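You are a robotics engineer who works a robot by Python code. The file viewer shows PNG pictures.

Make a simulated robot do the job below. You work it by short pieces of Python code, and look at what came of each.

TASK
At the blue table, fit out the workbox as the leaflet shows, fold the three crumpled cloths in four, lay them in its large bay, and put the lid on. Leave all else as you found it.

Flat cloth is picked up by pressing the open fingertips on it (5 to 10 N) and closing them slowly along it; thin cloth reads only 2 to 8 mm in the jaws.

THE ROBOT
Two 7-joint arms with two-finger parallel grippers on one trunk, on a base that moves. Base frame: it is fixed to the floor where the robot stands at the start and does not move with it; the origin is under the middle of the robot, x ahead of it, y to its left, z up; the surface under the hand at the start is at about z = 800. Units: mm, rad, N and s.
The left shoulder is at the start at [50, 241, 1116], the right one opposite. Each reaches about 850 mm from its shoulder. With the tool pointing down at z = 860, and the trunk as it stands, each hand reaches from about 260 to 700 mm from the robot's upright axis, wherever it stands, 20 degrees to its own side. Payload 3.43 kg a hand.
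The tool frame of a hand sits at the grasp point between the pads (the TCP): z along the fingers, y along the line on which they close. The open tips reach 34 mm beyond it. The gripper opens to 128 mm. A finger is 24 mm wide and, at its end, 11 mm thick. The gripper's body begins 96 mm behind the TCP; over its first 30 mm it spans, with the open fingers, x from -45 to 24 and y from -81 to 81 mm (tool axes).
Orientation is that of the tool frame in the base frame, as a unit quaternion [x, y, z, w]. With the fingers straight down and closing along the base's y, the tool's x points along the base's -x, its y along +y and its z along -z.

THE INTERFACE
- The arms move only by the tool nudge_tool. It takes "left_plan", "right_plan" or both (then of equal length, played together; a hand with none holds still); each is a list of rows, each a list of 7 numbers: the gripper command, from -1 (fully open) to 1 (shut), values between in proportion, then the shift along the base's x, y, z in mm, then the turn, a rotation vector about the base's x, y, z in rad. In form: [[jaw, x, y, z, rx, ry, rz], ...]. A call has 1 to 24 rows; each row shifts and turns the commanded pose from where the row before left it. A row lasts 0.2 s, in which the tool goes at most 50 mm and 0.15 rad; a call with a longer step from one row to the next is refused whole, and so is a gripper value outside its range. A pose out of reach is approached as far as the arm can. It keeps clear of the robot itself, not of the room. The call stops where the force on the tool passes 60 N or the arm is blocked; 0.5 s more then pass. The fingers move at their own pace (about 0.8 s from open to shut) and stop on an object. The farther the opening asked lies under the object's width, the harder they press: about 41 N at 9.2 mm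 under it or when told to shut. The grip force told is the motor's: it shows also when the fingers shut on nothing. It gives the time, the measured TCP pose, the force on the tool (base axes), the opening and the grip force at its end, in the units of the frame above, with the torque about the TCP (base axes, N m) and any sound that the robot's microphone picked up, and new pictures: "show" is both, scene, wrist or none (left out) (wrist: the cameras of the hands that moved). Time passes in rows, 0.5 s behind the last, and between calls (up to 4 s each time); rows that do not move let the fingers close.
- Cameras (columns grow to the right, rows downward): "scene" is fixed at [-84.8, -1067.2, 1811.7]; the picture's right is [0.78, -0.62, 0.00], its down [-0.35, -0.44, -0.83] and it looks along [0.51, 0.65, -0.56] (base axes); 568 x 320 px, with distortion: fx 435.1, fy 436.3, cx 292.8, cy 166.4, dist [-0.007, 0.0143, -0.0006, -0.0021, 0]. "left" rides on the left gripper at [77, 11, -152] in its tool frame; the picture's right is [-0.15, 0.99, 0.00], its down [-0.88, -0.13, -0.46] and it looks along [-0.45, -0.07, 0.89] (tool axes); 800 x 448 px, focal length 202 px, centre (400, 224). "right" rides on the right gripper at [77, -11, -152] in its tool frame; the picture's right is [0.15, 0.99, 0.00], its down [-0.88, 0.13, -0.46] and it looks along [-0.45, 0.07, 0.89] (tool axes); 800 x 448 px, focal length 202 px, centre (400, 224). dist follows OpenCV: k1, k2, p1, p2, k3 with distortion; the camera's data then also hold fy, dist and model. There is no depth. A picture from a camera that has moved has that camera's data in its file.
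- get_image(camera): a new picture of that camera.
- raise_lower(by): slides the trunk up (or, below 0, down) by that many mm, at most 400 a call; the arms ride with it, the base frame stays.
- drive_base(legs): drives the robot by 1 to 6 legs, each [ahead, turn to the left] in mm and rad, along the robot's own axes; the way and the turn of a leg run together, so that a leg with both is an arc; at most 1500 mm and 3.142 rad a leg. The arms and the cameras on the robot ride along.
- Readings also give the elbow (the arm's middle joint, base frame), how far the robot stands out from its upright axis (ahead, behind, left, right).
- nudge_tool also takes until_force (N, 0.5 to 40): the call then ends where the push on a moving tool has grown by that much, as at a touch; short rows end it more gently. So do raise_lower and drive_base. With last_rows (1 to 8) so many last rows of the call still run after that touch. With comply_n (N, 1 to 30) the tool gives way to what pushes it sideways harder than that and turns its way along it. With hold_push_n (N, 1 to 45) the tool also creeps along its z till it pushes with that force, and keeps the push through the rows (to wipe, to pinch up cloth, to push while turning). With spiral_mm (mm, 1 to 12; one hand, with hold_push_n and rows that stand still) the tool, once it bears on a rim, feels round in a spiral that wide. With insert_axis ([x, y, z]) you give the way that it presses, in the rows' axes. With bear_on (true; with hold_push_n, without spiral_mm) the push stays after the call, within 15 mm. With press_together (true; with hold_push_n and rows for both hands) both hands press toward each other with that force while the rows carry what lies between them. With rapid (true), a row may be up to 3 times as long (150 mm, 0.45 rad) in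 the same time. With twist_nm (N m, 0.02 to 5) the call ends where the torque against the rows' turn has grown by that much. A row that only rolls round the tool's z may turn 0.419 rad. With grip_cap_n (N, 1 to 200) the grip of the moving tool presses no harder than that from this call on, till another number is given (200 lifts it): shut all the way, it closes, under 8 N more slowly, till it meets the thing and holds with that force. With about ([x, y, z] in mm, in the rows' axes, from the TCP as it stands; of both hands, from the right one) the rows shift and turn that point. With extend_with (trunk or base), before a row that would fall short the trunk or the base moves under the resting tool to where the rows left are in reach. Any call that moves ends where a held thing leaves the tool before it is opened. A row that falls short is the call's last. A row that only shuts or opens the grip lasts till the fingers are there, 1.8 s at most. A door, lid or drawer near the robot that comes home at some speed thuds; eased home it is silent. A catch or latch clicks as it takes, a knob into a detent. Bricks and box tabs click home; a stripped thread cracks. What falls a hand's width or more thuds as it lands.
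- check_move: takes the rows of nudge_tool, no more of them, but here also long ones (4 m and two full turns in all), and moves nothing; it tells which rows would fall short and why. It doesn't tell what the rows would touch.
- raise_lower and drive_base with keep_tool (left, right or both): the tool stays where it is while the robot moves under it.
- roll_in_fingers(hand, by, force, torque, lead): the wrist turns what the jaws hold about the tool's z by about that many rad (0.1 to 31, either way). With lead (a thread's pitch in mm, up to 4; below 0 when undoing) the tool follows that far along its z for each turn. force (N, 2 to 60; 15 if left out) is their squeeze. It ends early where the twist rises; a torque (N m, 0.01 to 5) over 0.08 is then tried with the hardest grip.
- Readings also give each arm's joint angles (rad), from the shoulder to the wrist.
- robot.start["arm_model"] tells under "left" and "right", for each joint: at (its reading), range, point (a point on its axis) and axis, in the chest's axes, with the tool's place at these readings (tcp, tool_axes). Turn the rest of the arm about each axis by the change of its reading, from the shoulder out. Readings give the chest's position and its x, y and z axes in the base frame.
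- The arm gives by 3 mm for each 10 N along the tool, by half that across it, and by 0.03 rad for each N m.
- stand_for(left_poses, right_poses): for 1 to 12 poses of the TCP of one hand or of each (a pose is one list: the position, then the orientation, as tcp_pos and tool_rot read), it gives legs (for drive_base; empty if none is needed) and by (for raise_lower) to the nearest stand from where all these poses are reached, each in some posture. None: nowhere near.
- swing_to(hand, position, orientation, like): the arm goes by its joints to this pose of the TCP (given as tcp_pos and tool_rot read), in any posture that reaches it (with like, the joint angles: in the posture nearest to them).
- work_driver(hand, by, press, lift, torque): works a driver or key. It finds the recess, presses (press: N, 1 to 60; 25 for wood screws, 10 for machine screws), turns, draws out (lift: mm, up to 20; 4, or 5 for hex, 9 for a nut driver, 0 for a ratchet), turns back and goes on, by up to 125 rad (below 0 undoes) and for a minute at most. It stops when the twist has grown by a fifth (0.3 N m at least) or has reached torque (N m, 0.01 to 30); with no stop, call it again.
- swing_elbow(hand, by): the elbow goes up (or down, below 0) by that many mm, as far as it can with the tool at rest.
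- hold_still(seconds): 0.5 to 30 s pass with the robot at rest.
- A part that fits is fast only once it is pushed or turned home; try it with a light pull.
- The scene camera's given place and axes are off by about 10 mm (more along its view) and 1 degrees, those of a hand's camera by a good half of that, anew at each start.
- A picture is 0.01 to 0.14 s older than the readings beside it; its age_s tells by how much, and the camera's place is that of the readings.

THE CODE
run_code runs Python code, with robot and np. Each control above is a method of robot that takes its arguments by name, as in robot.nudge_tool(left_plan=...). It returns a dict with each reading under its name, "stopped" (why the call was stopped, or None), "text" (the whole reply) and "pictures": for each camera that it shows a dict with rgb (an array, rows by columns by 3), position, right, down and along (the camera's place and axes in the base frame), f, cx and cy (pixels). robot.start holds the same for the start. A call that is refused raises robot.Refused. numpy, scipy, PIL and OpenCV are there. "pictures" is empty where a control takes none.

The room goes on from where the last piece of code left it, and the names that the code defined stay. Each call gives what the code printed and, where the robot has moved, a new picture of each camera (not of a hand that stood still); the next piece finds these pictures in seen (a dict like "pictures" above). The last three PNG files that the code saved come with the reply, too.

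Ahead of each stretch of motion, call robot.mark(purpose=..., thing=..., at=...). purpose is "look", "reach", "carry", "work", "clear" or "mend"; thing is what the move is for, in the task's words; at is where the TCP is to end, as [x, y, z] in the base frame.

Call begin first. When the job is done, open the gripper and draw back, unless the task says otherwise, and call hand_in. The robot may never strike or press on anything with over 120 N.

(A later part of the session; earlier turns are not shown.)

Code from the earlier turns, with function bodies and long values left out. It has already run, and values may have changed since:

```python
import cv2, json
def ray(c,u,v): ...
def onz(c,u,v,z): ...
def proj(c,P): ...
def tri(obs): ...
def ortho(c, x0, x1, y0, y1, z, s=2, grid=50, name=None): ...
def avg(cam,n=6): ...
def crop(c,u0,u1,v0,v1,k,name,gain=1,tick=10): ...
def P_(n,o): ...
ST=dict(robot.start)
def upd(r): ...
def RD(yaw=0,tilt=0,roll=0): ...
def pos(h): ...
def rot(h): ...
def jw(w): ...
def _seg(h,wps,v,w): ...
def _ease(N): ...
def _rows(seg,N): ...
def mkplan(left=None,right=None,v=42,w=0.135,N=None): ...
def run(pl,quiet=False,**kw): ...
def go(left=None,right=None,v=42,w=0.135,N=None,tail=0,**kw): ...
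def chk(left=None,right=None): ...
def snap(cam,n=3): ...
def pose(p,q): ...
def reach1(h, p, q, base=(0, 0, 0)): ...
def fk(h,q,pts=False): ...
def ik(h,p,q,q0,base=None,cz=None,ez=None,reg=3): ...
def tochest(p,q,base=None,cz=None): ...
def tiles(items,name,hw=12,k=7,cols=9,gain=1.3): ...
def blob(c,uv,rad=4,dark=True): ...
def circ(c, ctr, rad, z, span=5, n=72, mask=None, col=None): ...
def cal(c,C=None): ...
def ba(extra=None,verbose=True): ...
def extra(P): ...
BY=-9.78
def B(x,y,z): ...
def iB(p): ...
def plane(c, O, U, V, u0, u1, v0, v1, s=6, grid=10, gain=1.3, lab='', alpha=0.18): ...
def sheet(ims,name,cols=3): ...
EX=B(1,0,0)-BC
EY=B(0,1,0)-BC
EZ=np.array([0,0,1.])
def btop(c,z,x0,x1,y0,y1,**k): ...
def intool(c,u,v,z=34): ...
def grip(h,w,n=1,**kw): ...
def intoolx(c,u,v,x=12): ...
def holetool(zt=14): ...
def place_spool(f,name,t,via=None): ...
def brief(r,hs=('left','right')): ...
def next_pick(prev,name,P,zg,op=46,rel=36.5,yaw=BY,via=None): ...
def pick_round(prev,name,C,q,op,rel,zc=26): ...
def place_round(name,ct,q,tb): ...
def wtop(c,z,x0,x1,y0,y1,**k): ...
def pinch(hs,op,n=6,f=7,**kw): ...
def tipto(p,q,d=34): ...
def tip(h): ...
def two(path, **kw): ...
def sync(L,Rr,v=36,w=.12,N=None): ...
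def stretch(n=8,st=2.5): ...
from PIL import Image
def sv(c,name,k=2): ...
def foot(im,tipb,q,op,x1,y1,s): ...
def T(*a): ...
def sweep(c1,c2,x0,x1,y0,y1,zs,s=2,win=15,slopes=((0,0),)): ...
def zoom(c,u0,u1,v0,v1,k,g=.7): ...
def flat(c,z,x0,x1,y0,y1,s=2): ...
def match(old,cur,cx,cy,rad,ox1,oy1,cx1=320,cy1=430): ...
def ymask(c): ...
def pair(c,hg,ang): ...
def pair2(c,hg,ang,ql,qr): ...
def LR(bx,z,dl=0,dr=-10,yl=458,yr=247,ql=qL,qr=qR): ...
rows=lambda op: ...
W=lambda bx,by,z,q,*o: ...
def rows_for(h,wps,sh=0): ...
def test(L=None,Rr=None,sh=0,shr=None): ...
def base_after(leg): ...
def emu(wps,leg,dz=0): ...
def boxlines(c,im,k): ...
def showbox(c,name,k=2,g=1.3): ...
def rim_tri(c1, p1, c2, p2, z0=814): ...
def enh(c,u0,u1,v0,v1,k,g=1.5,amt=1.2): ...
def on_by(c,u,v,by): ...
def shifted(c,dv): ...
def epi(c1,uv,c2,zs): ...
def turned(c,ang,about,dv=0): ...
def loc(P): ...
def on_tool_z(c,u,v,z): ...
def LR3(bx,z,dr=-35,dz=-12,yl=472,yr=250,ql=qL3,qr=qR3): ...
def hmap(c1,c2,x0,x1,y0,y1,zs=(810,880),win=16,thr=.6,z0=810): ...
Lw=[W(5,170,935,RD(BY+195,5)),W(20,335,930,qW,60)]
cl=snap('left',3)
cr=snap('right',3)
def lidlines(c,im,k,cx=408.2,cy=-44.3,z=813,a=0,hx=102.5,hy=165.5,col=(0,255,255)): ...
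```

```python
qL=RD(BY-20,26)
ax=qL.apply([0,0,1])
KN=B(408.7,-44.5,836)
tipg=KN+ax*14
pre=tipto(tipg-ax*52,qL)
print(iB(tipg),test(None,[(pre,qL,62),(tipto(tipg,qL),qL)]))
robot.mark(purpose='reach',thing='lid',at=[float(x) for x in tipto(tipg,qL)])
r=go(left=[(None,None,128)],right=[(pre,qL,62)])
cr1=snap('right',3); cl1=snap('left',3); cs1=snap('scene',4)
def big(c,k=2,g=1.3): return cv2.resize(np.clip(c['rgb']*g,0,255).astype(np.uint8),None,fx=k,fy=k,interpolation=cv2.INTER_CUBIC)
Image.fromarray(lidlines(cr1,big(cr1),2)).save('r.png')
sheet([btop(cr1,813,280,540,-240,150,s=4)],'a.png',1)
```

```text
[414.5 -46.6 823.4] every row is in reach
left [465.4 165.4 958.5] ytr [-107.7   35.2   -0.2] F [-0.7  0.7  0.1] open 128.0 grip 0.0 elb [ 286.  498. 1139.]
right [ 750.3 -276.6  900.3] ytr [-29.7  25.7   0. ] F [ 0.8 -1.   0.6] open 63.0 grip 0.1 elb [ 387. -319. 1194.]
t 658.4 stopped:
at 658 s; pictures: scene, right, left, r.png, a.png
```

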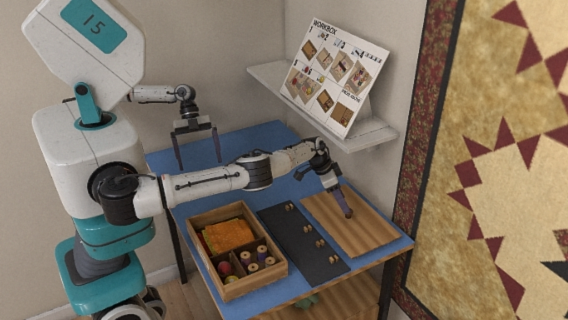

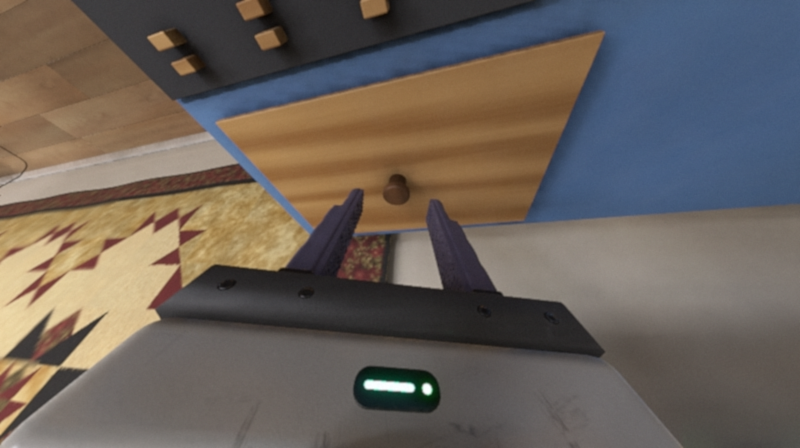

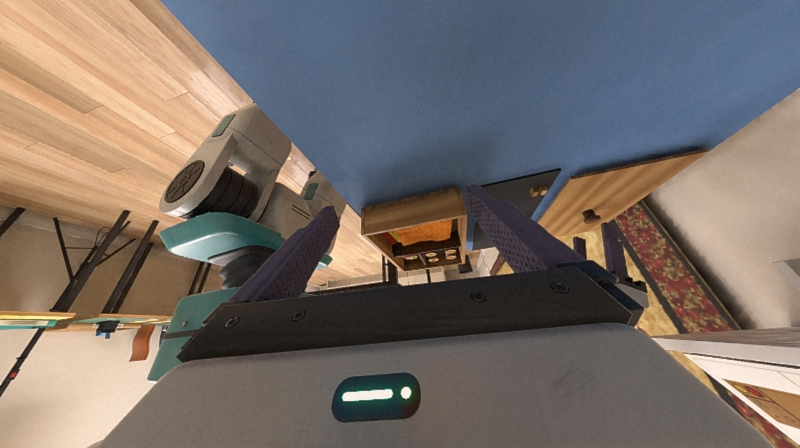

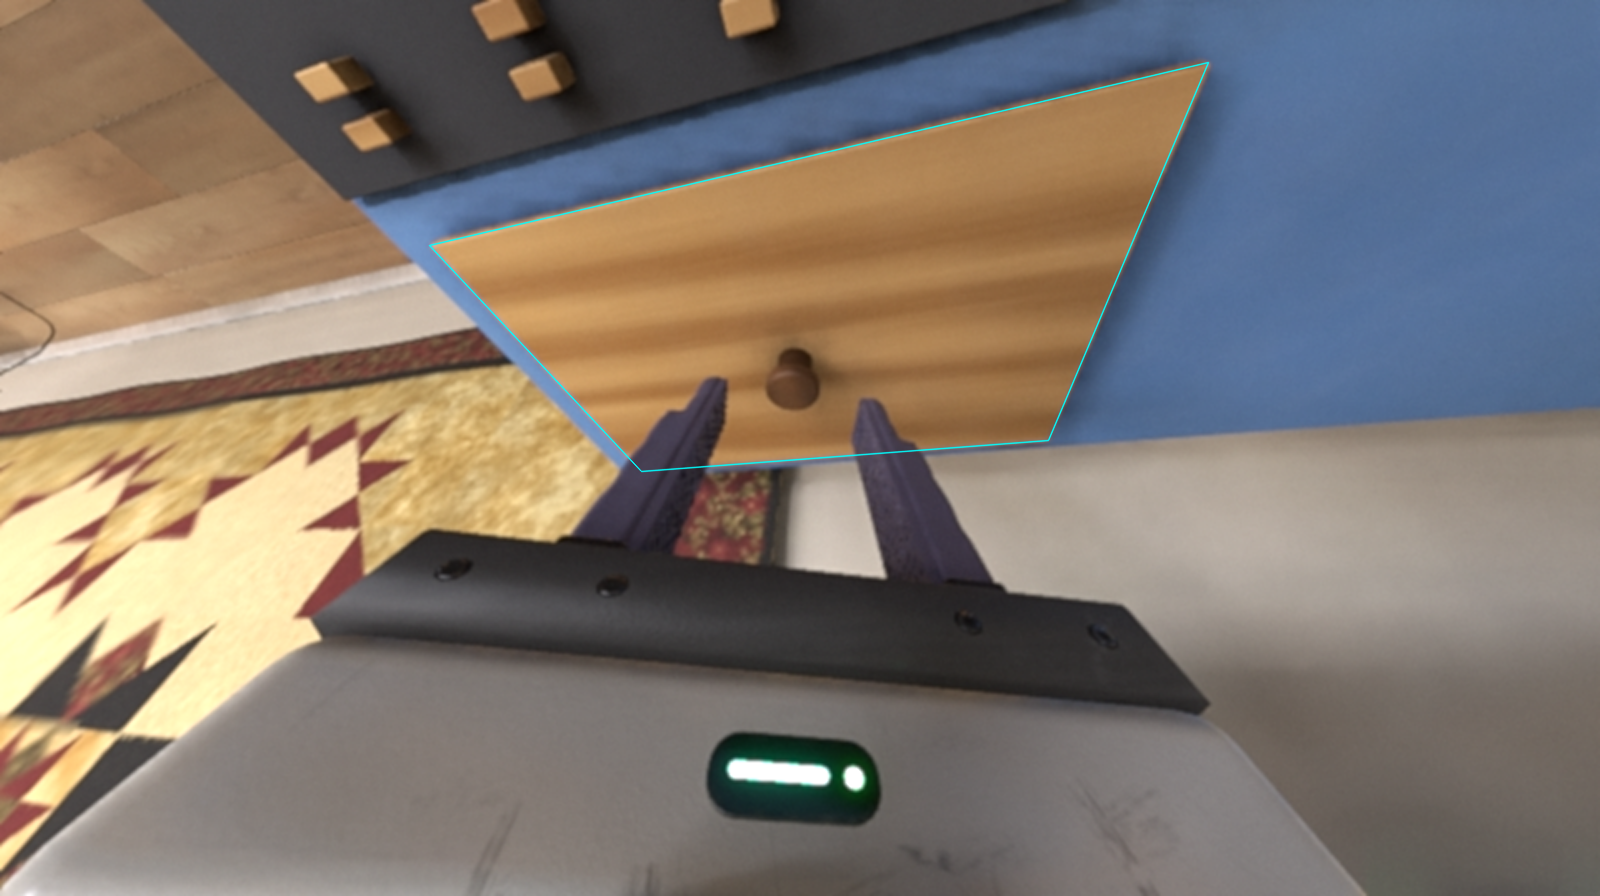

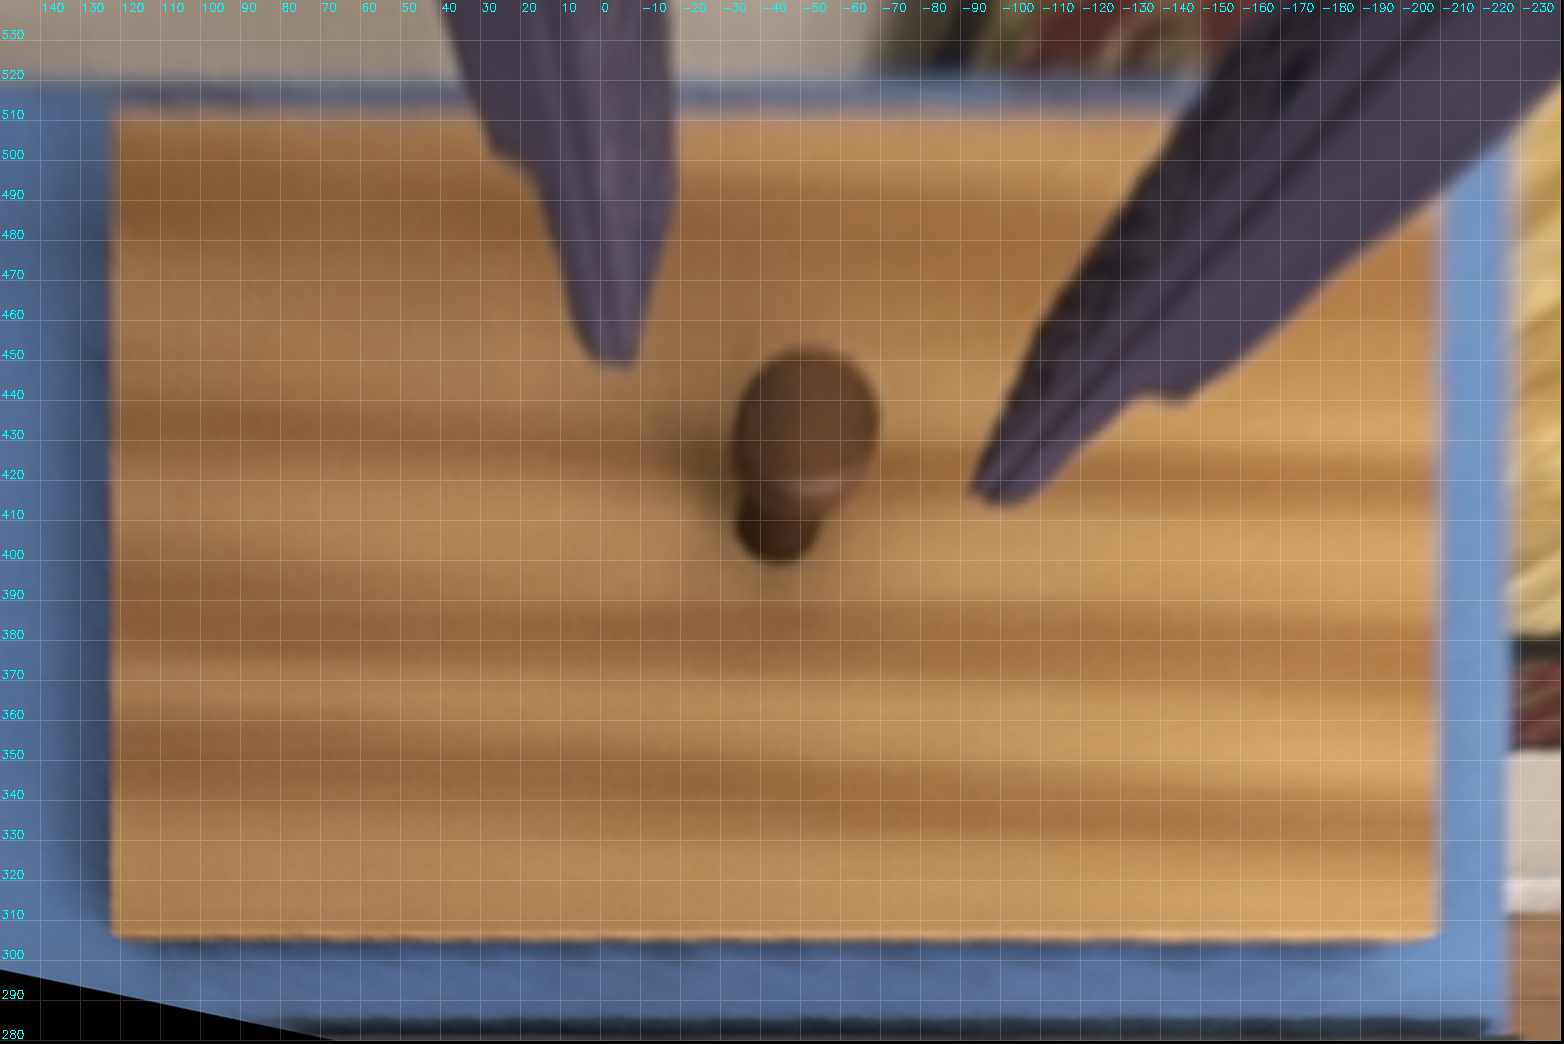

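```python
KN=B(409.3,-44.0,836)
tipg=KN+ax*14
print(test(None,[(tipto(tipg,qL),qL)]))
r=go(right=[(tipto(tipg,qL),qL,50)],v=22,N=5,quiet=True)
print(iB(tip('right')),r['stopped'],r['right_force'])
F0=np.array(r['right_force'])
r=grip('right',0)
cr2=snap('right',3); cl2=snap('left',3)
Image.fromarray(lidlines(cr2,big(cr2),2,cx=409.3,cy=-44)).save('r.png')
sheet([enh(cl2,540,660,170,270,8,1.6,0.5),enh(cr2,340,460,150,250,8,1.6,0.5)],'a.png',2)
print(iB(tip('right')))
```

```text
every row is in reach
[414.7 -47.1 823.6] None [-0.8, 1.9, -0.8]
right [ 770.1 -289.1  854.3] ytr [-29.8  26.2   0. ] F [0.  1.5 1.4] open 31.0 grip 40.7 elb [ 390. -260. 1143.]
t 660.9 stopped:  
[415.2 -47.1 823.8]
at 661 s; pictures: scene, right, r.png, a.png
```

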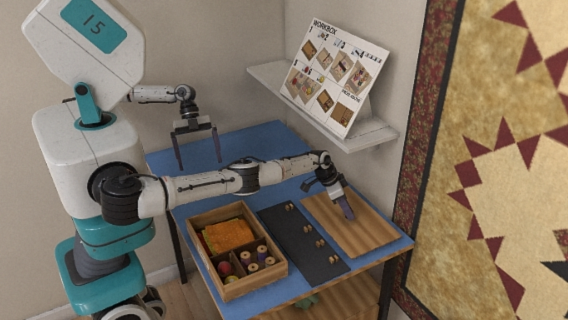

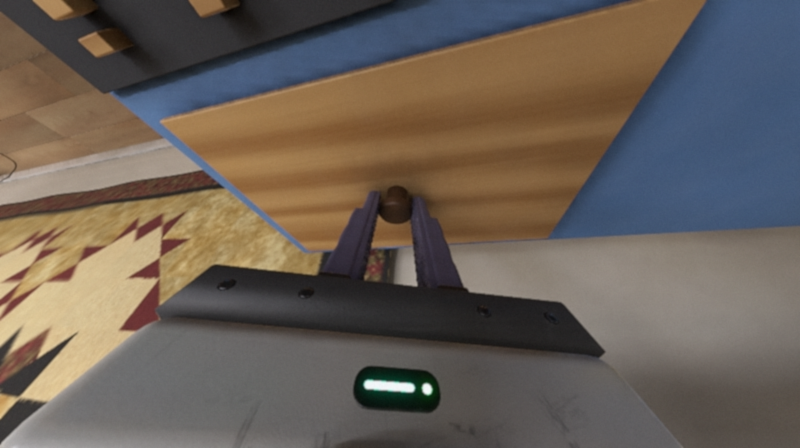

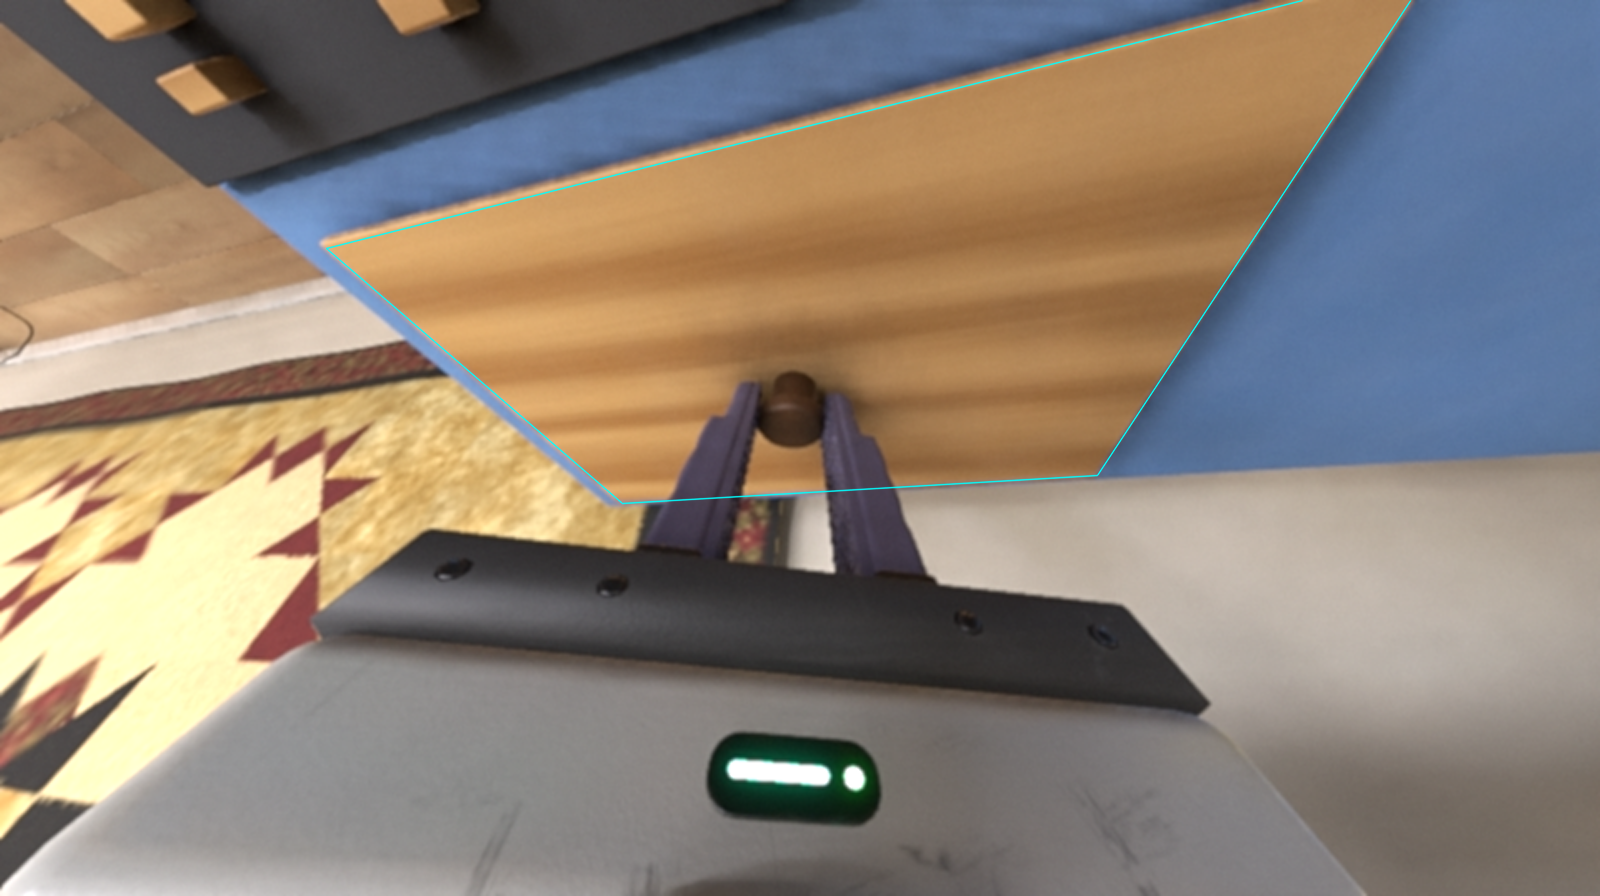

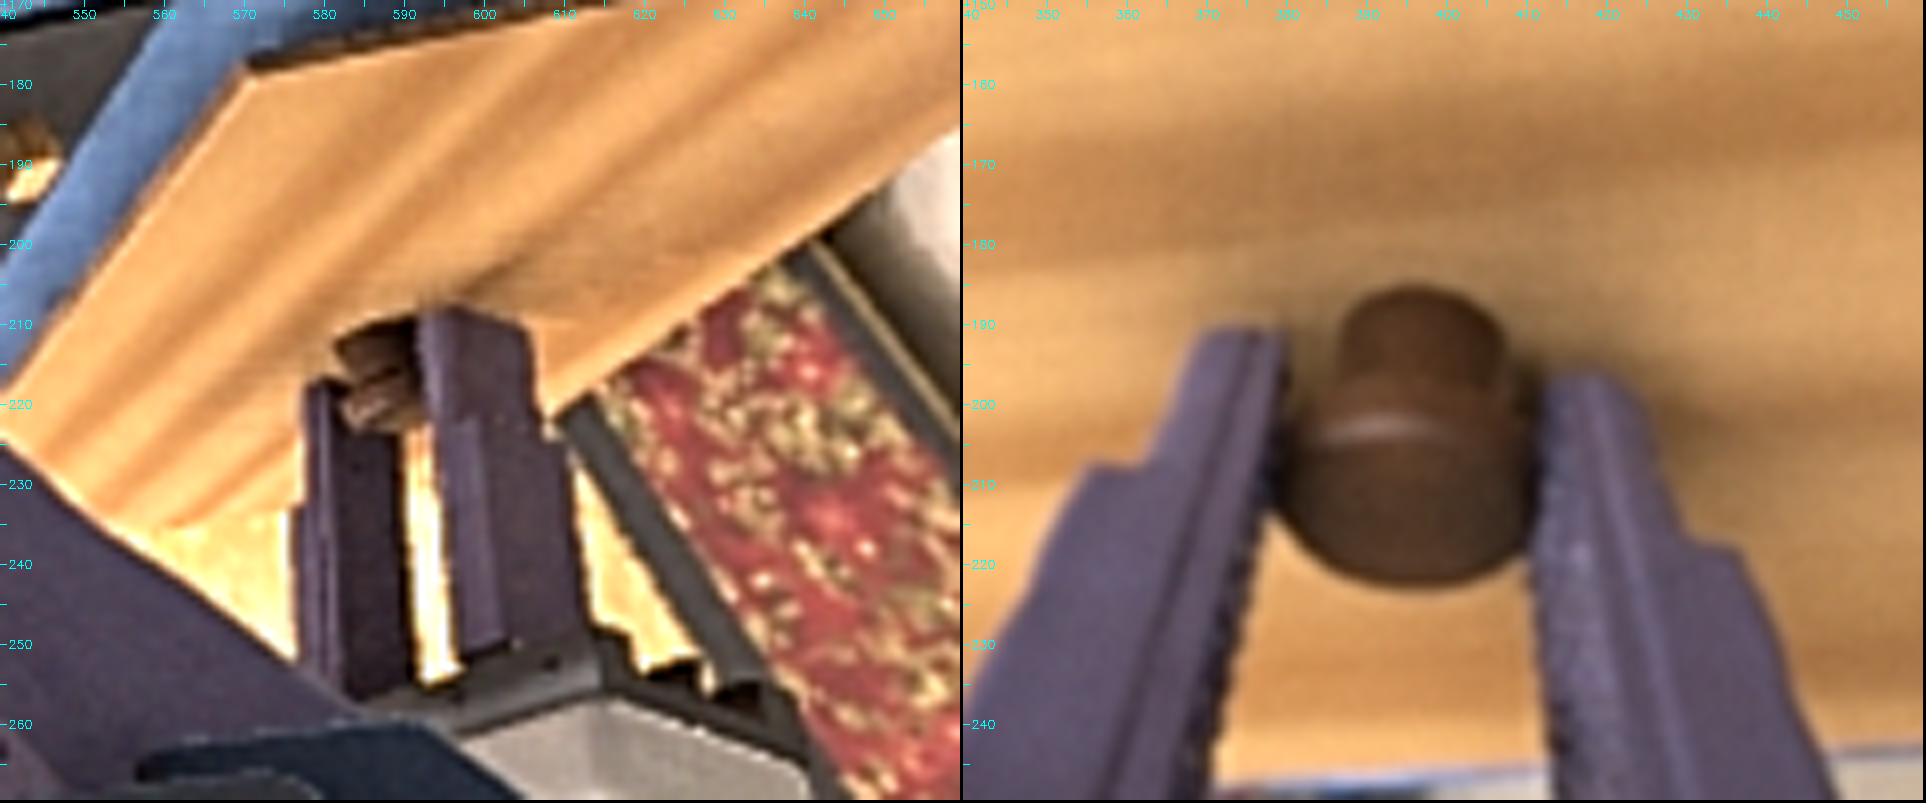

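```python
P0=pos('right').copy(); Q0=rot('right'); L0=B(409.3,-44,800)
def LP(bx,by,dz): return P0+B(bx,by,800+dz)-L0
wps=[(LP(405,-44,14),qL),(LP(385,-43,42),qL),(LP(300,-34,80),qL),(LP(200,-22,92),qL),(LP(50,-5,90),qL),(LP(0,0,80),qL)]
print(test(None,wps))
robot.mark(purpose='carry',thing='lid',at=[float(x) for x in LP(0,0,60)])
r=go(right=wps,v=30)
cr3=snap('right',3); cl3=snap('left',3); cs3=snap('scene',4)
d=iB(pos('right'))-iB(P0); print(d)
im=boxlines(cr3,lidlines(cr3,big(cr3),2,cx=409.3+d[0],cy=-44+d[1],z=813+d[2],col=(255,255,0)),2)
Image.fromarray(im).save('r.png')
sheet([enh(cl3,340,500,170,290,10,1.6,0.5)],'a.png',1)
```

```text
every row is in reach
right [ 373.6 -176.2  934.6] ytr [-29.7  26.1  -0. ] F [ 0.5  0.9 -4.3] open 31.0 grip 40.9 elb [ 352. -384. 1281.]
t 664.7 stopped:  
[-409.9   43.9   80.3]
at 665 s; pictures: scene, right, r.png, a.png
```

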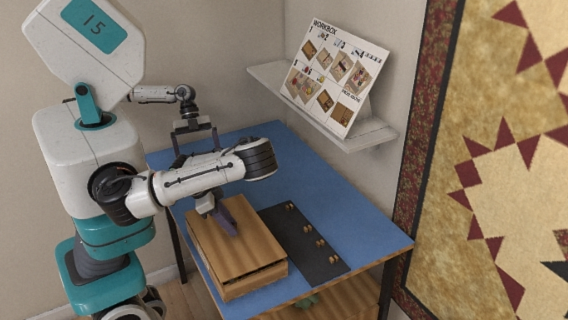

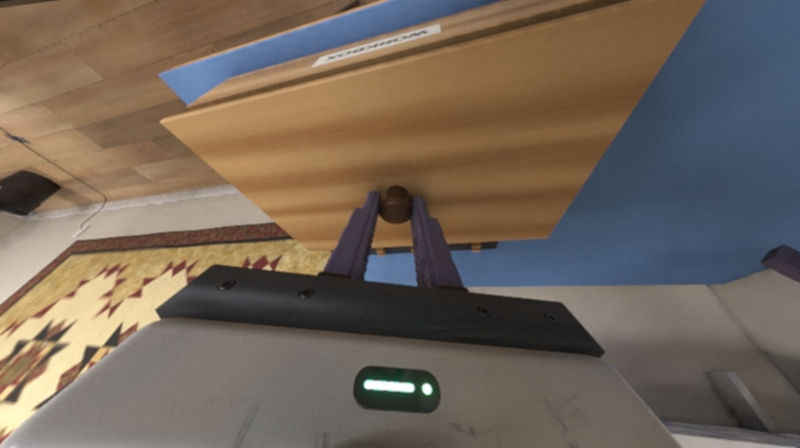

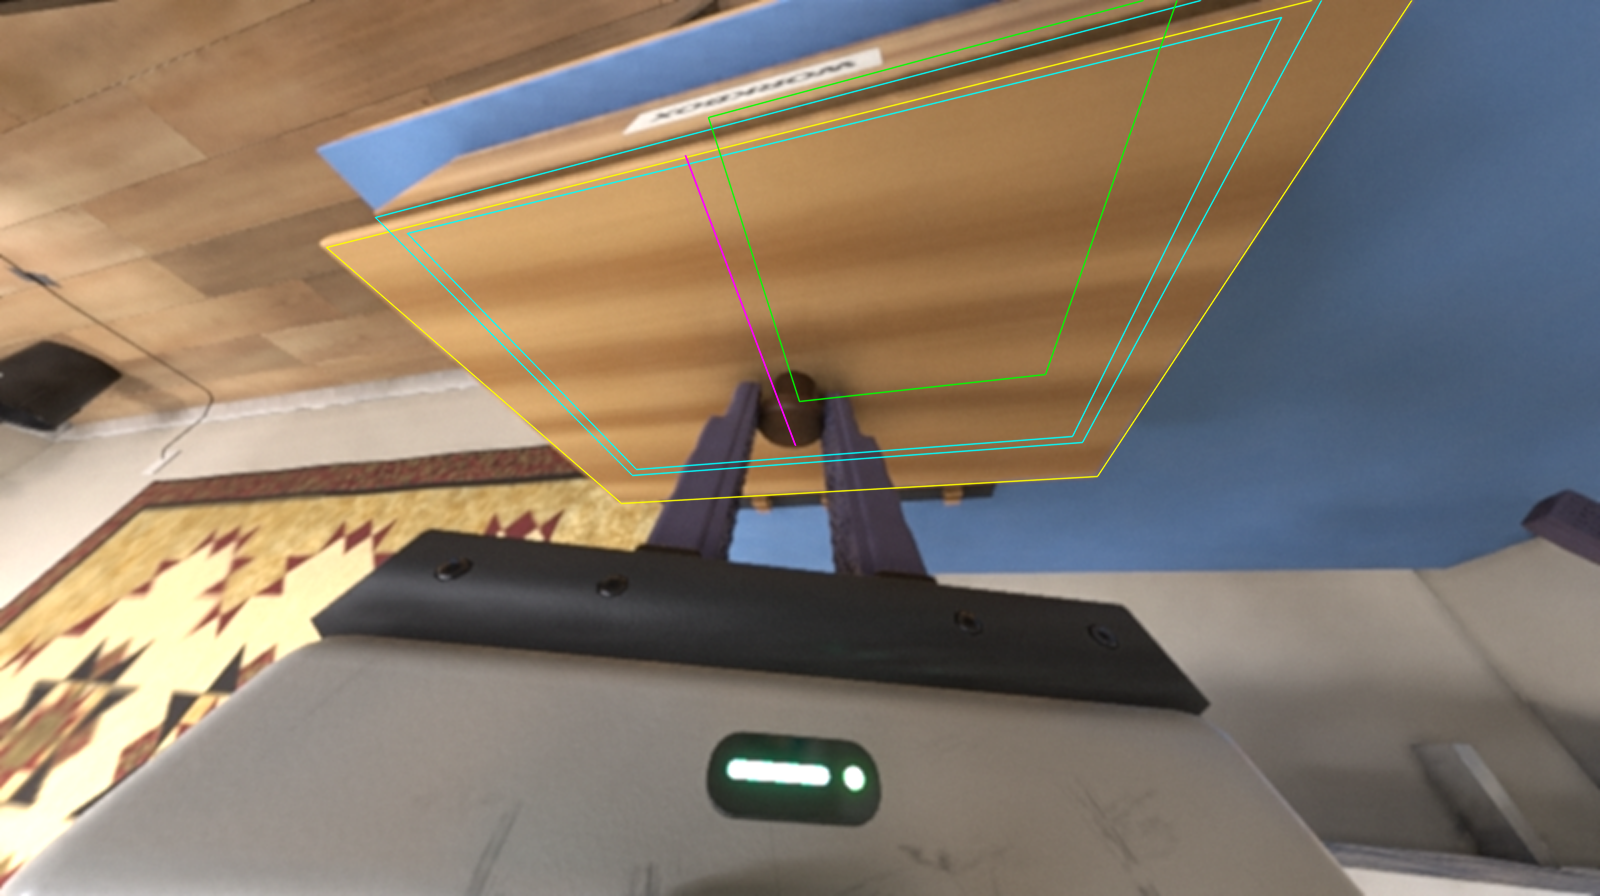

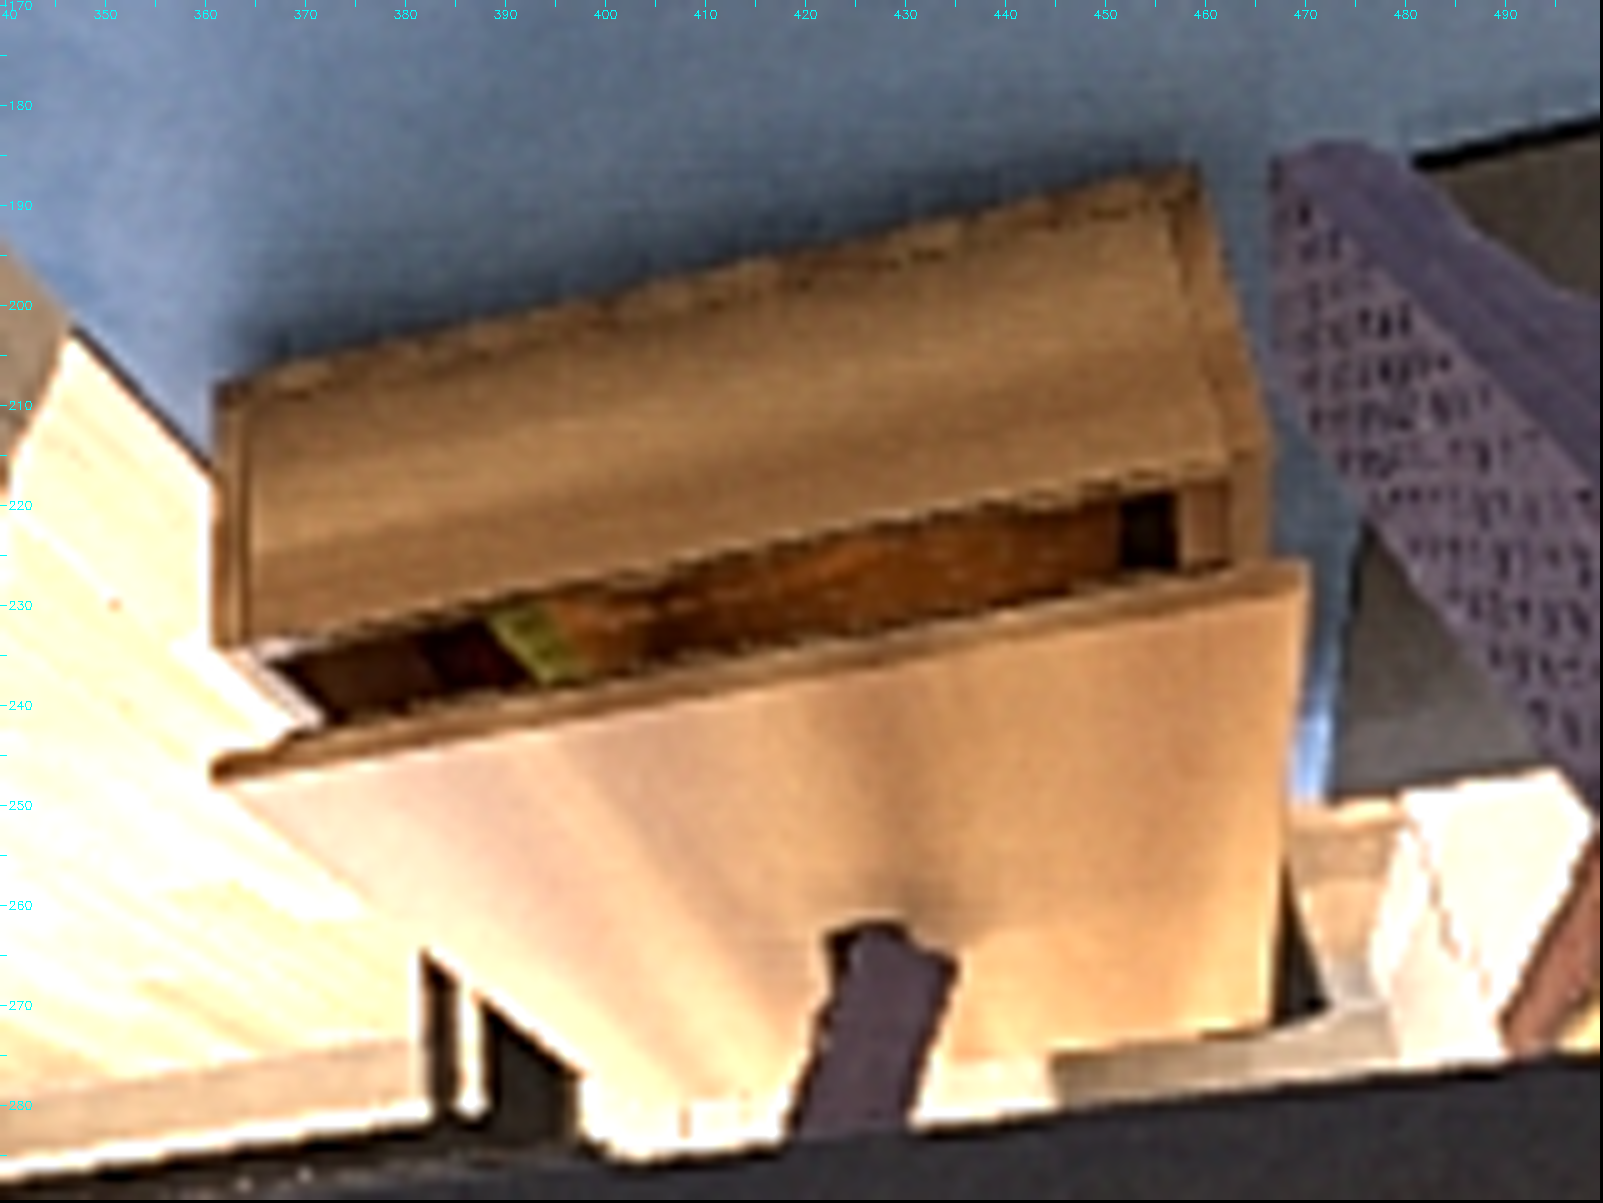

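```python
a=btop(cr3,867,-130,-80,-190,150,s=5.5,gain=1.6,lab='z867')
b=btop(cr3,893.3,-130,-80,-190,150,s=5.5,gain=1.6,lab='z893')
c=btop(cr3,800,-130,-80,-190,150,s=5.5,gain=1.6,lab='z800')
sheet([a,b,c],'a.png',1)
e=plane(cl3,B(0,165.5,0),EX,EZ,125,-125,915,790,s=6,gain=1.7)
sheet([e],'b.png',1)
sheet([enh(cr3,140,260,50,150,8,1.6,0.5),enh(cs3,175,300,185,310,6,1.3,0.5)],'c.png',2)
```

```text
at 665 s; pictures: a.png, b.png, c.png
```

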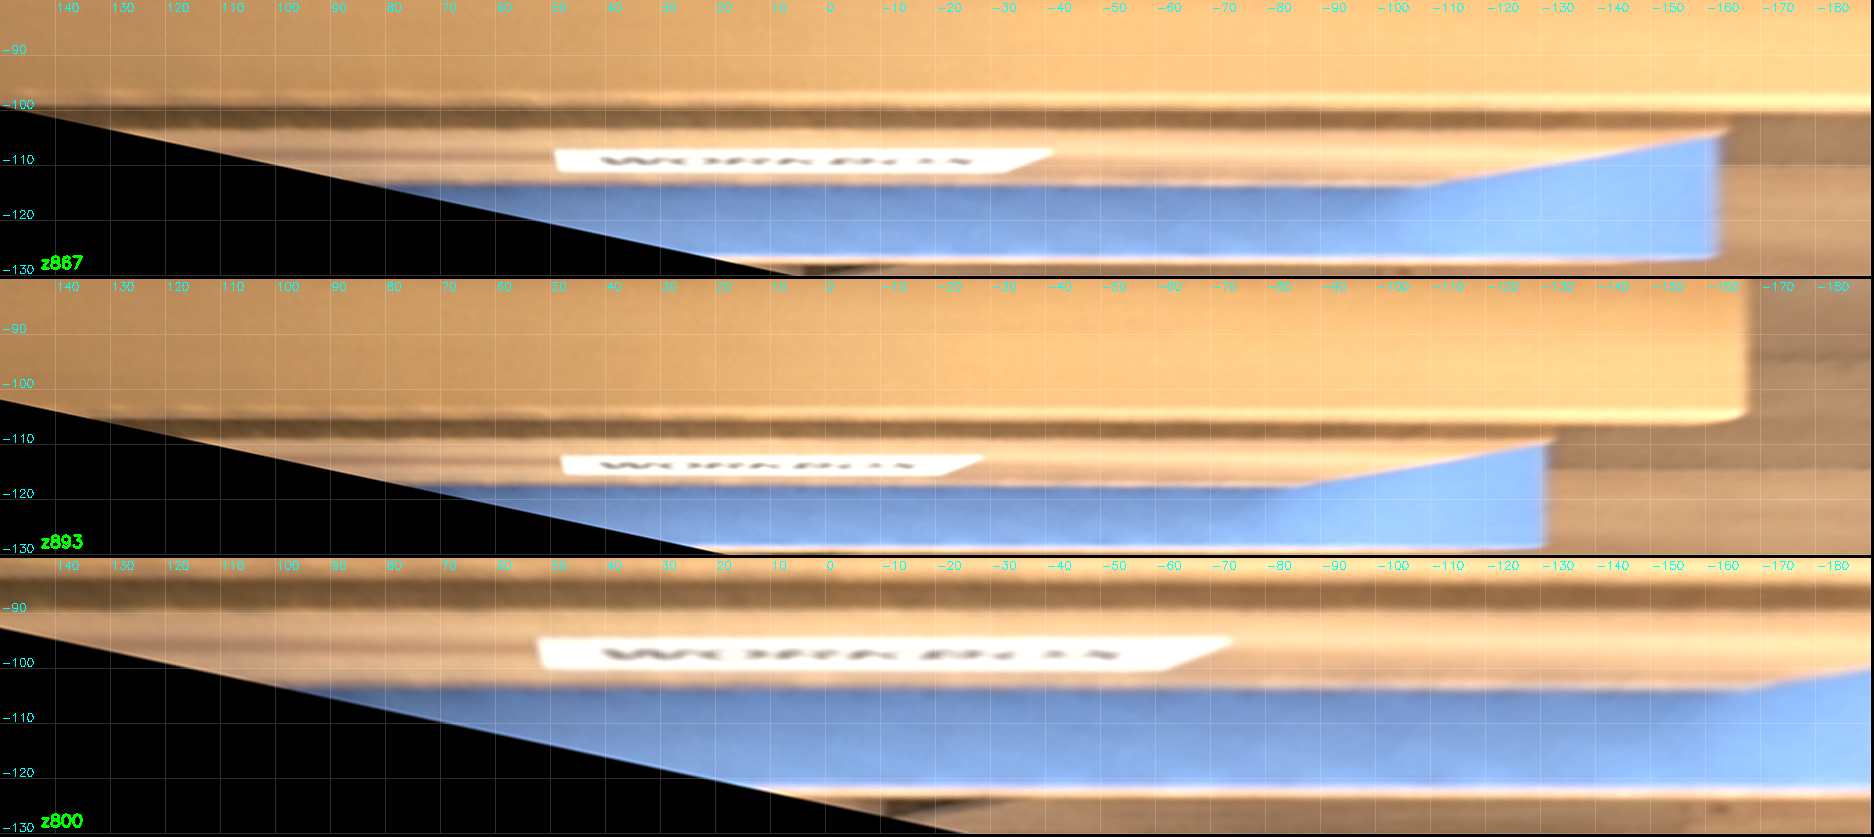

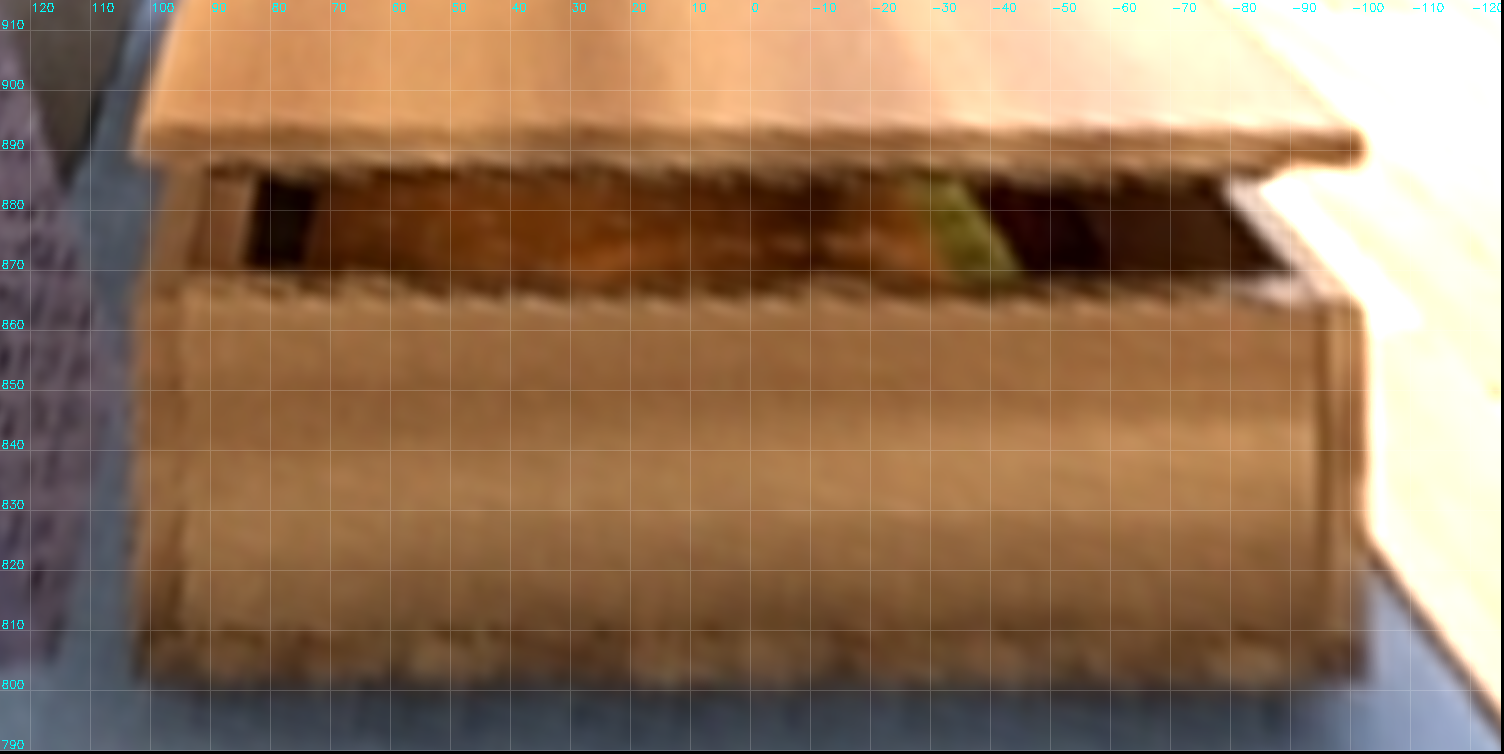

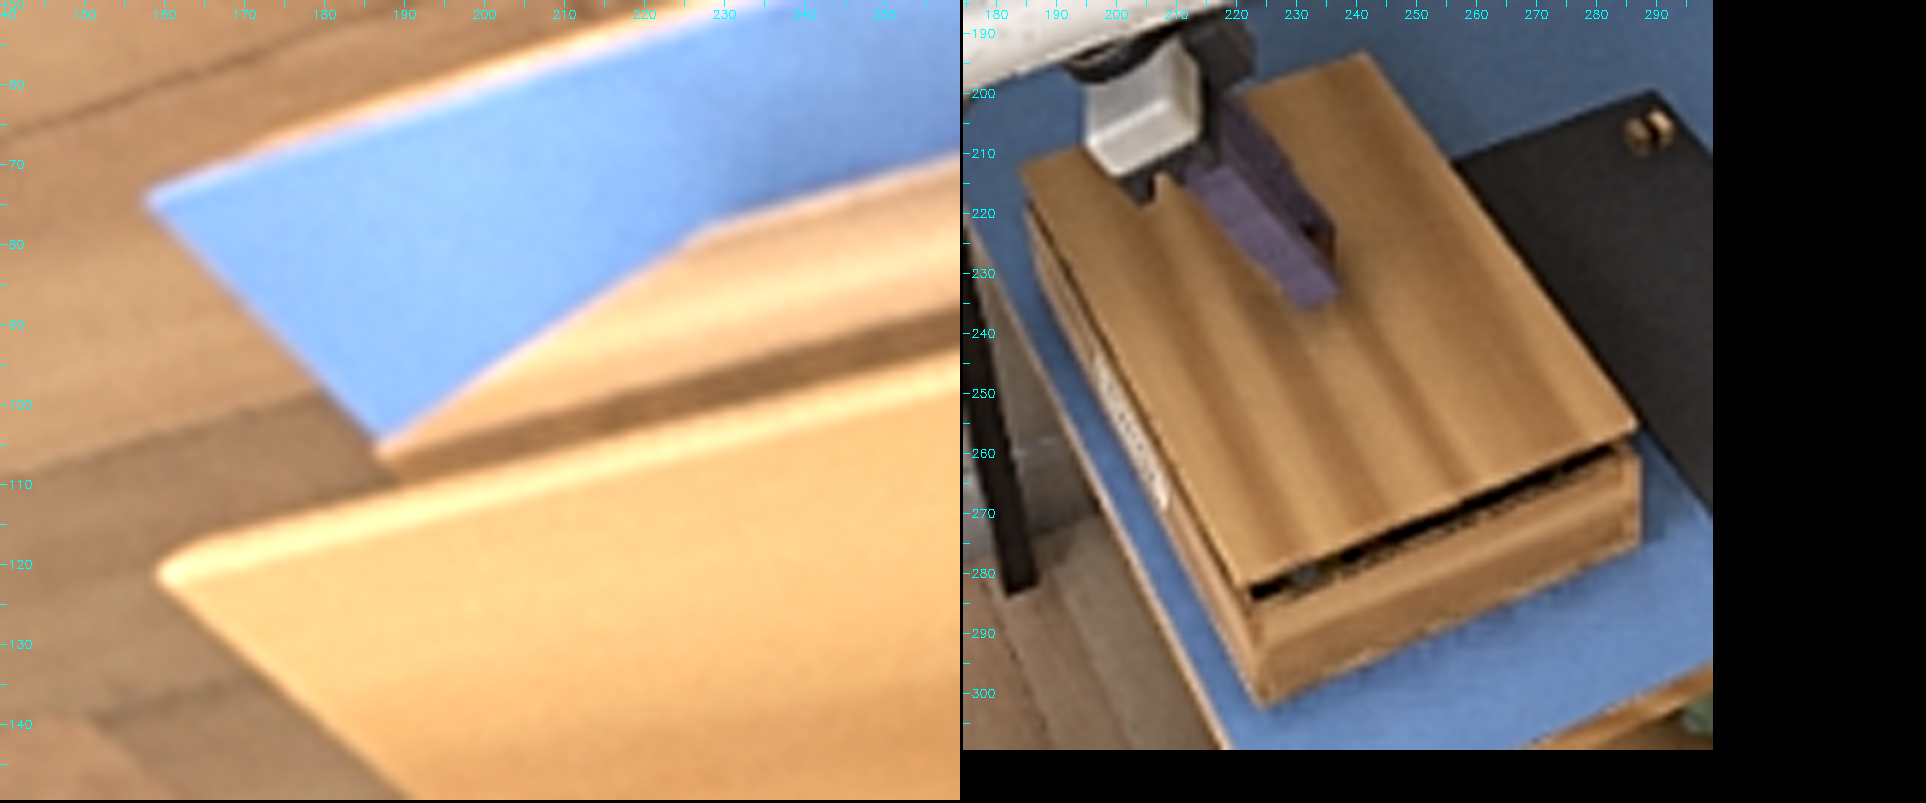

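```python
P3=pos('right').copy()
sh=EX*0.3+EY*0.8
rows=[[1,sh[0],sh[1],-4,0,0,0],[1,0,0,-4,0,0,0]]+[[1,0,0,-2.5,0,0,0]]*8
r=run({'right_plan':rows},until_force=10)
print(r['text'][:700])
print(iB(pos('right'))-iB(P3))
cr4=snap('right',3); cl4=snap('left',3); cs4=snap('scene',4)
e=plane(cl4,B(0,165.5,0),EX,EZ,125,-125,915,790,s=6,gain=1.7)
sheet([e],'b.png',1)
sheet([enh(cr4,140,260,50,150,8,1.6,0.5),enh(cs4,175,300,185,310,6,1.3,0.5)],'c.png',2)
```

```text
right [ 374.7 -175.5  913.4] ytr [-29.7  26.1  -0. ] F [-0.9  0.8 -2.9] open 31.0 grip 40.5 elb [ 359. -380. 1264.]
t 667.2 stopped: stopped in row 10 (right hand): the force on the tool changed by as much as was asked; the commanded pose now  
time: 667.2
left_tcp_pos: [465.2, 165.6, 958.0]
left_tool_rot: [0.769, 0.563, -0.245, 0.177]
left_force: [0.6, -0.8, -0.1]
left_wrist_torque: [0.13, -0.01, 0.05]
left_opening: 128.0
left_gripper_force: 0.0
left_joint angles: [1.047, 1.115, -1.11, 1.895, -1.237, 1.342, 2.019]
left_elbow: [286.0, 498.0, 1139.0]
right_tcp_pos: [374.7, -175.5, 913.4]
right_tool_rot: [0.25, 0.942, -0.058, 0.218]
right_force: [-0.9, 0.8, -2.9]
right_wrist_torque: [-0.07, -0.03, 0.15]
right_opening: 31.0
right_gripper_force: 40.5
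right_joint angles: [1.805, 0.438, -2.149, 2.452, 1.044, -1.471, 2.525]
right_elbow: [359.0, -380.0, 1264.0]
right joints allow a turn about the tool's z of: [0.873, -5.934]
trunk travel l
[  1.    0.9 -21.2]
at 667 s; pictures: scene, right, b.png, c.png
```

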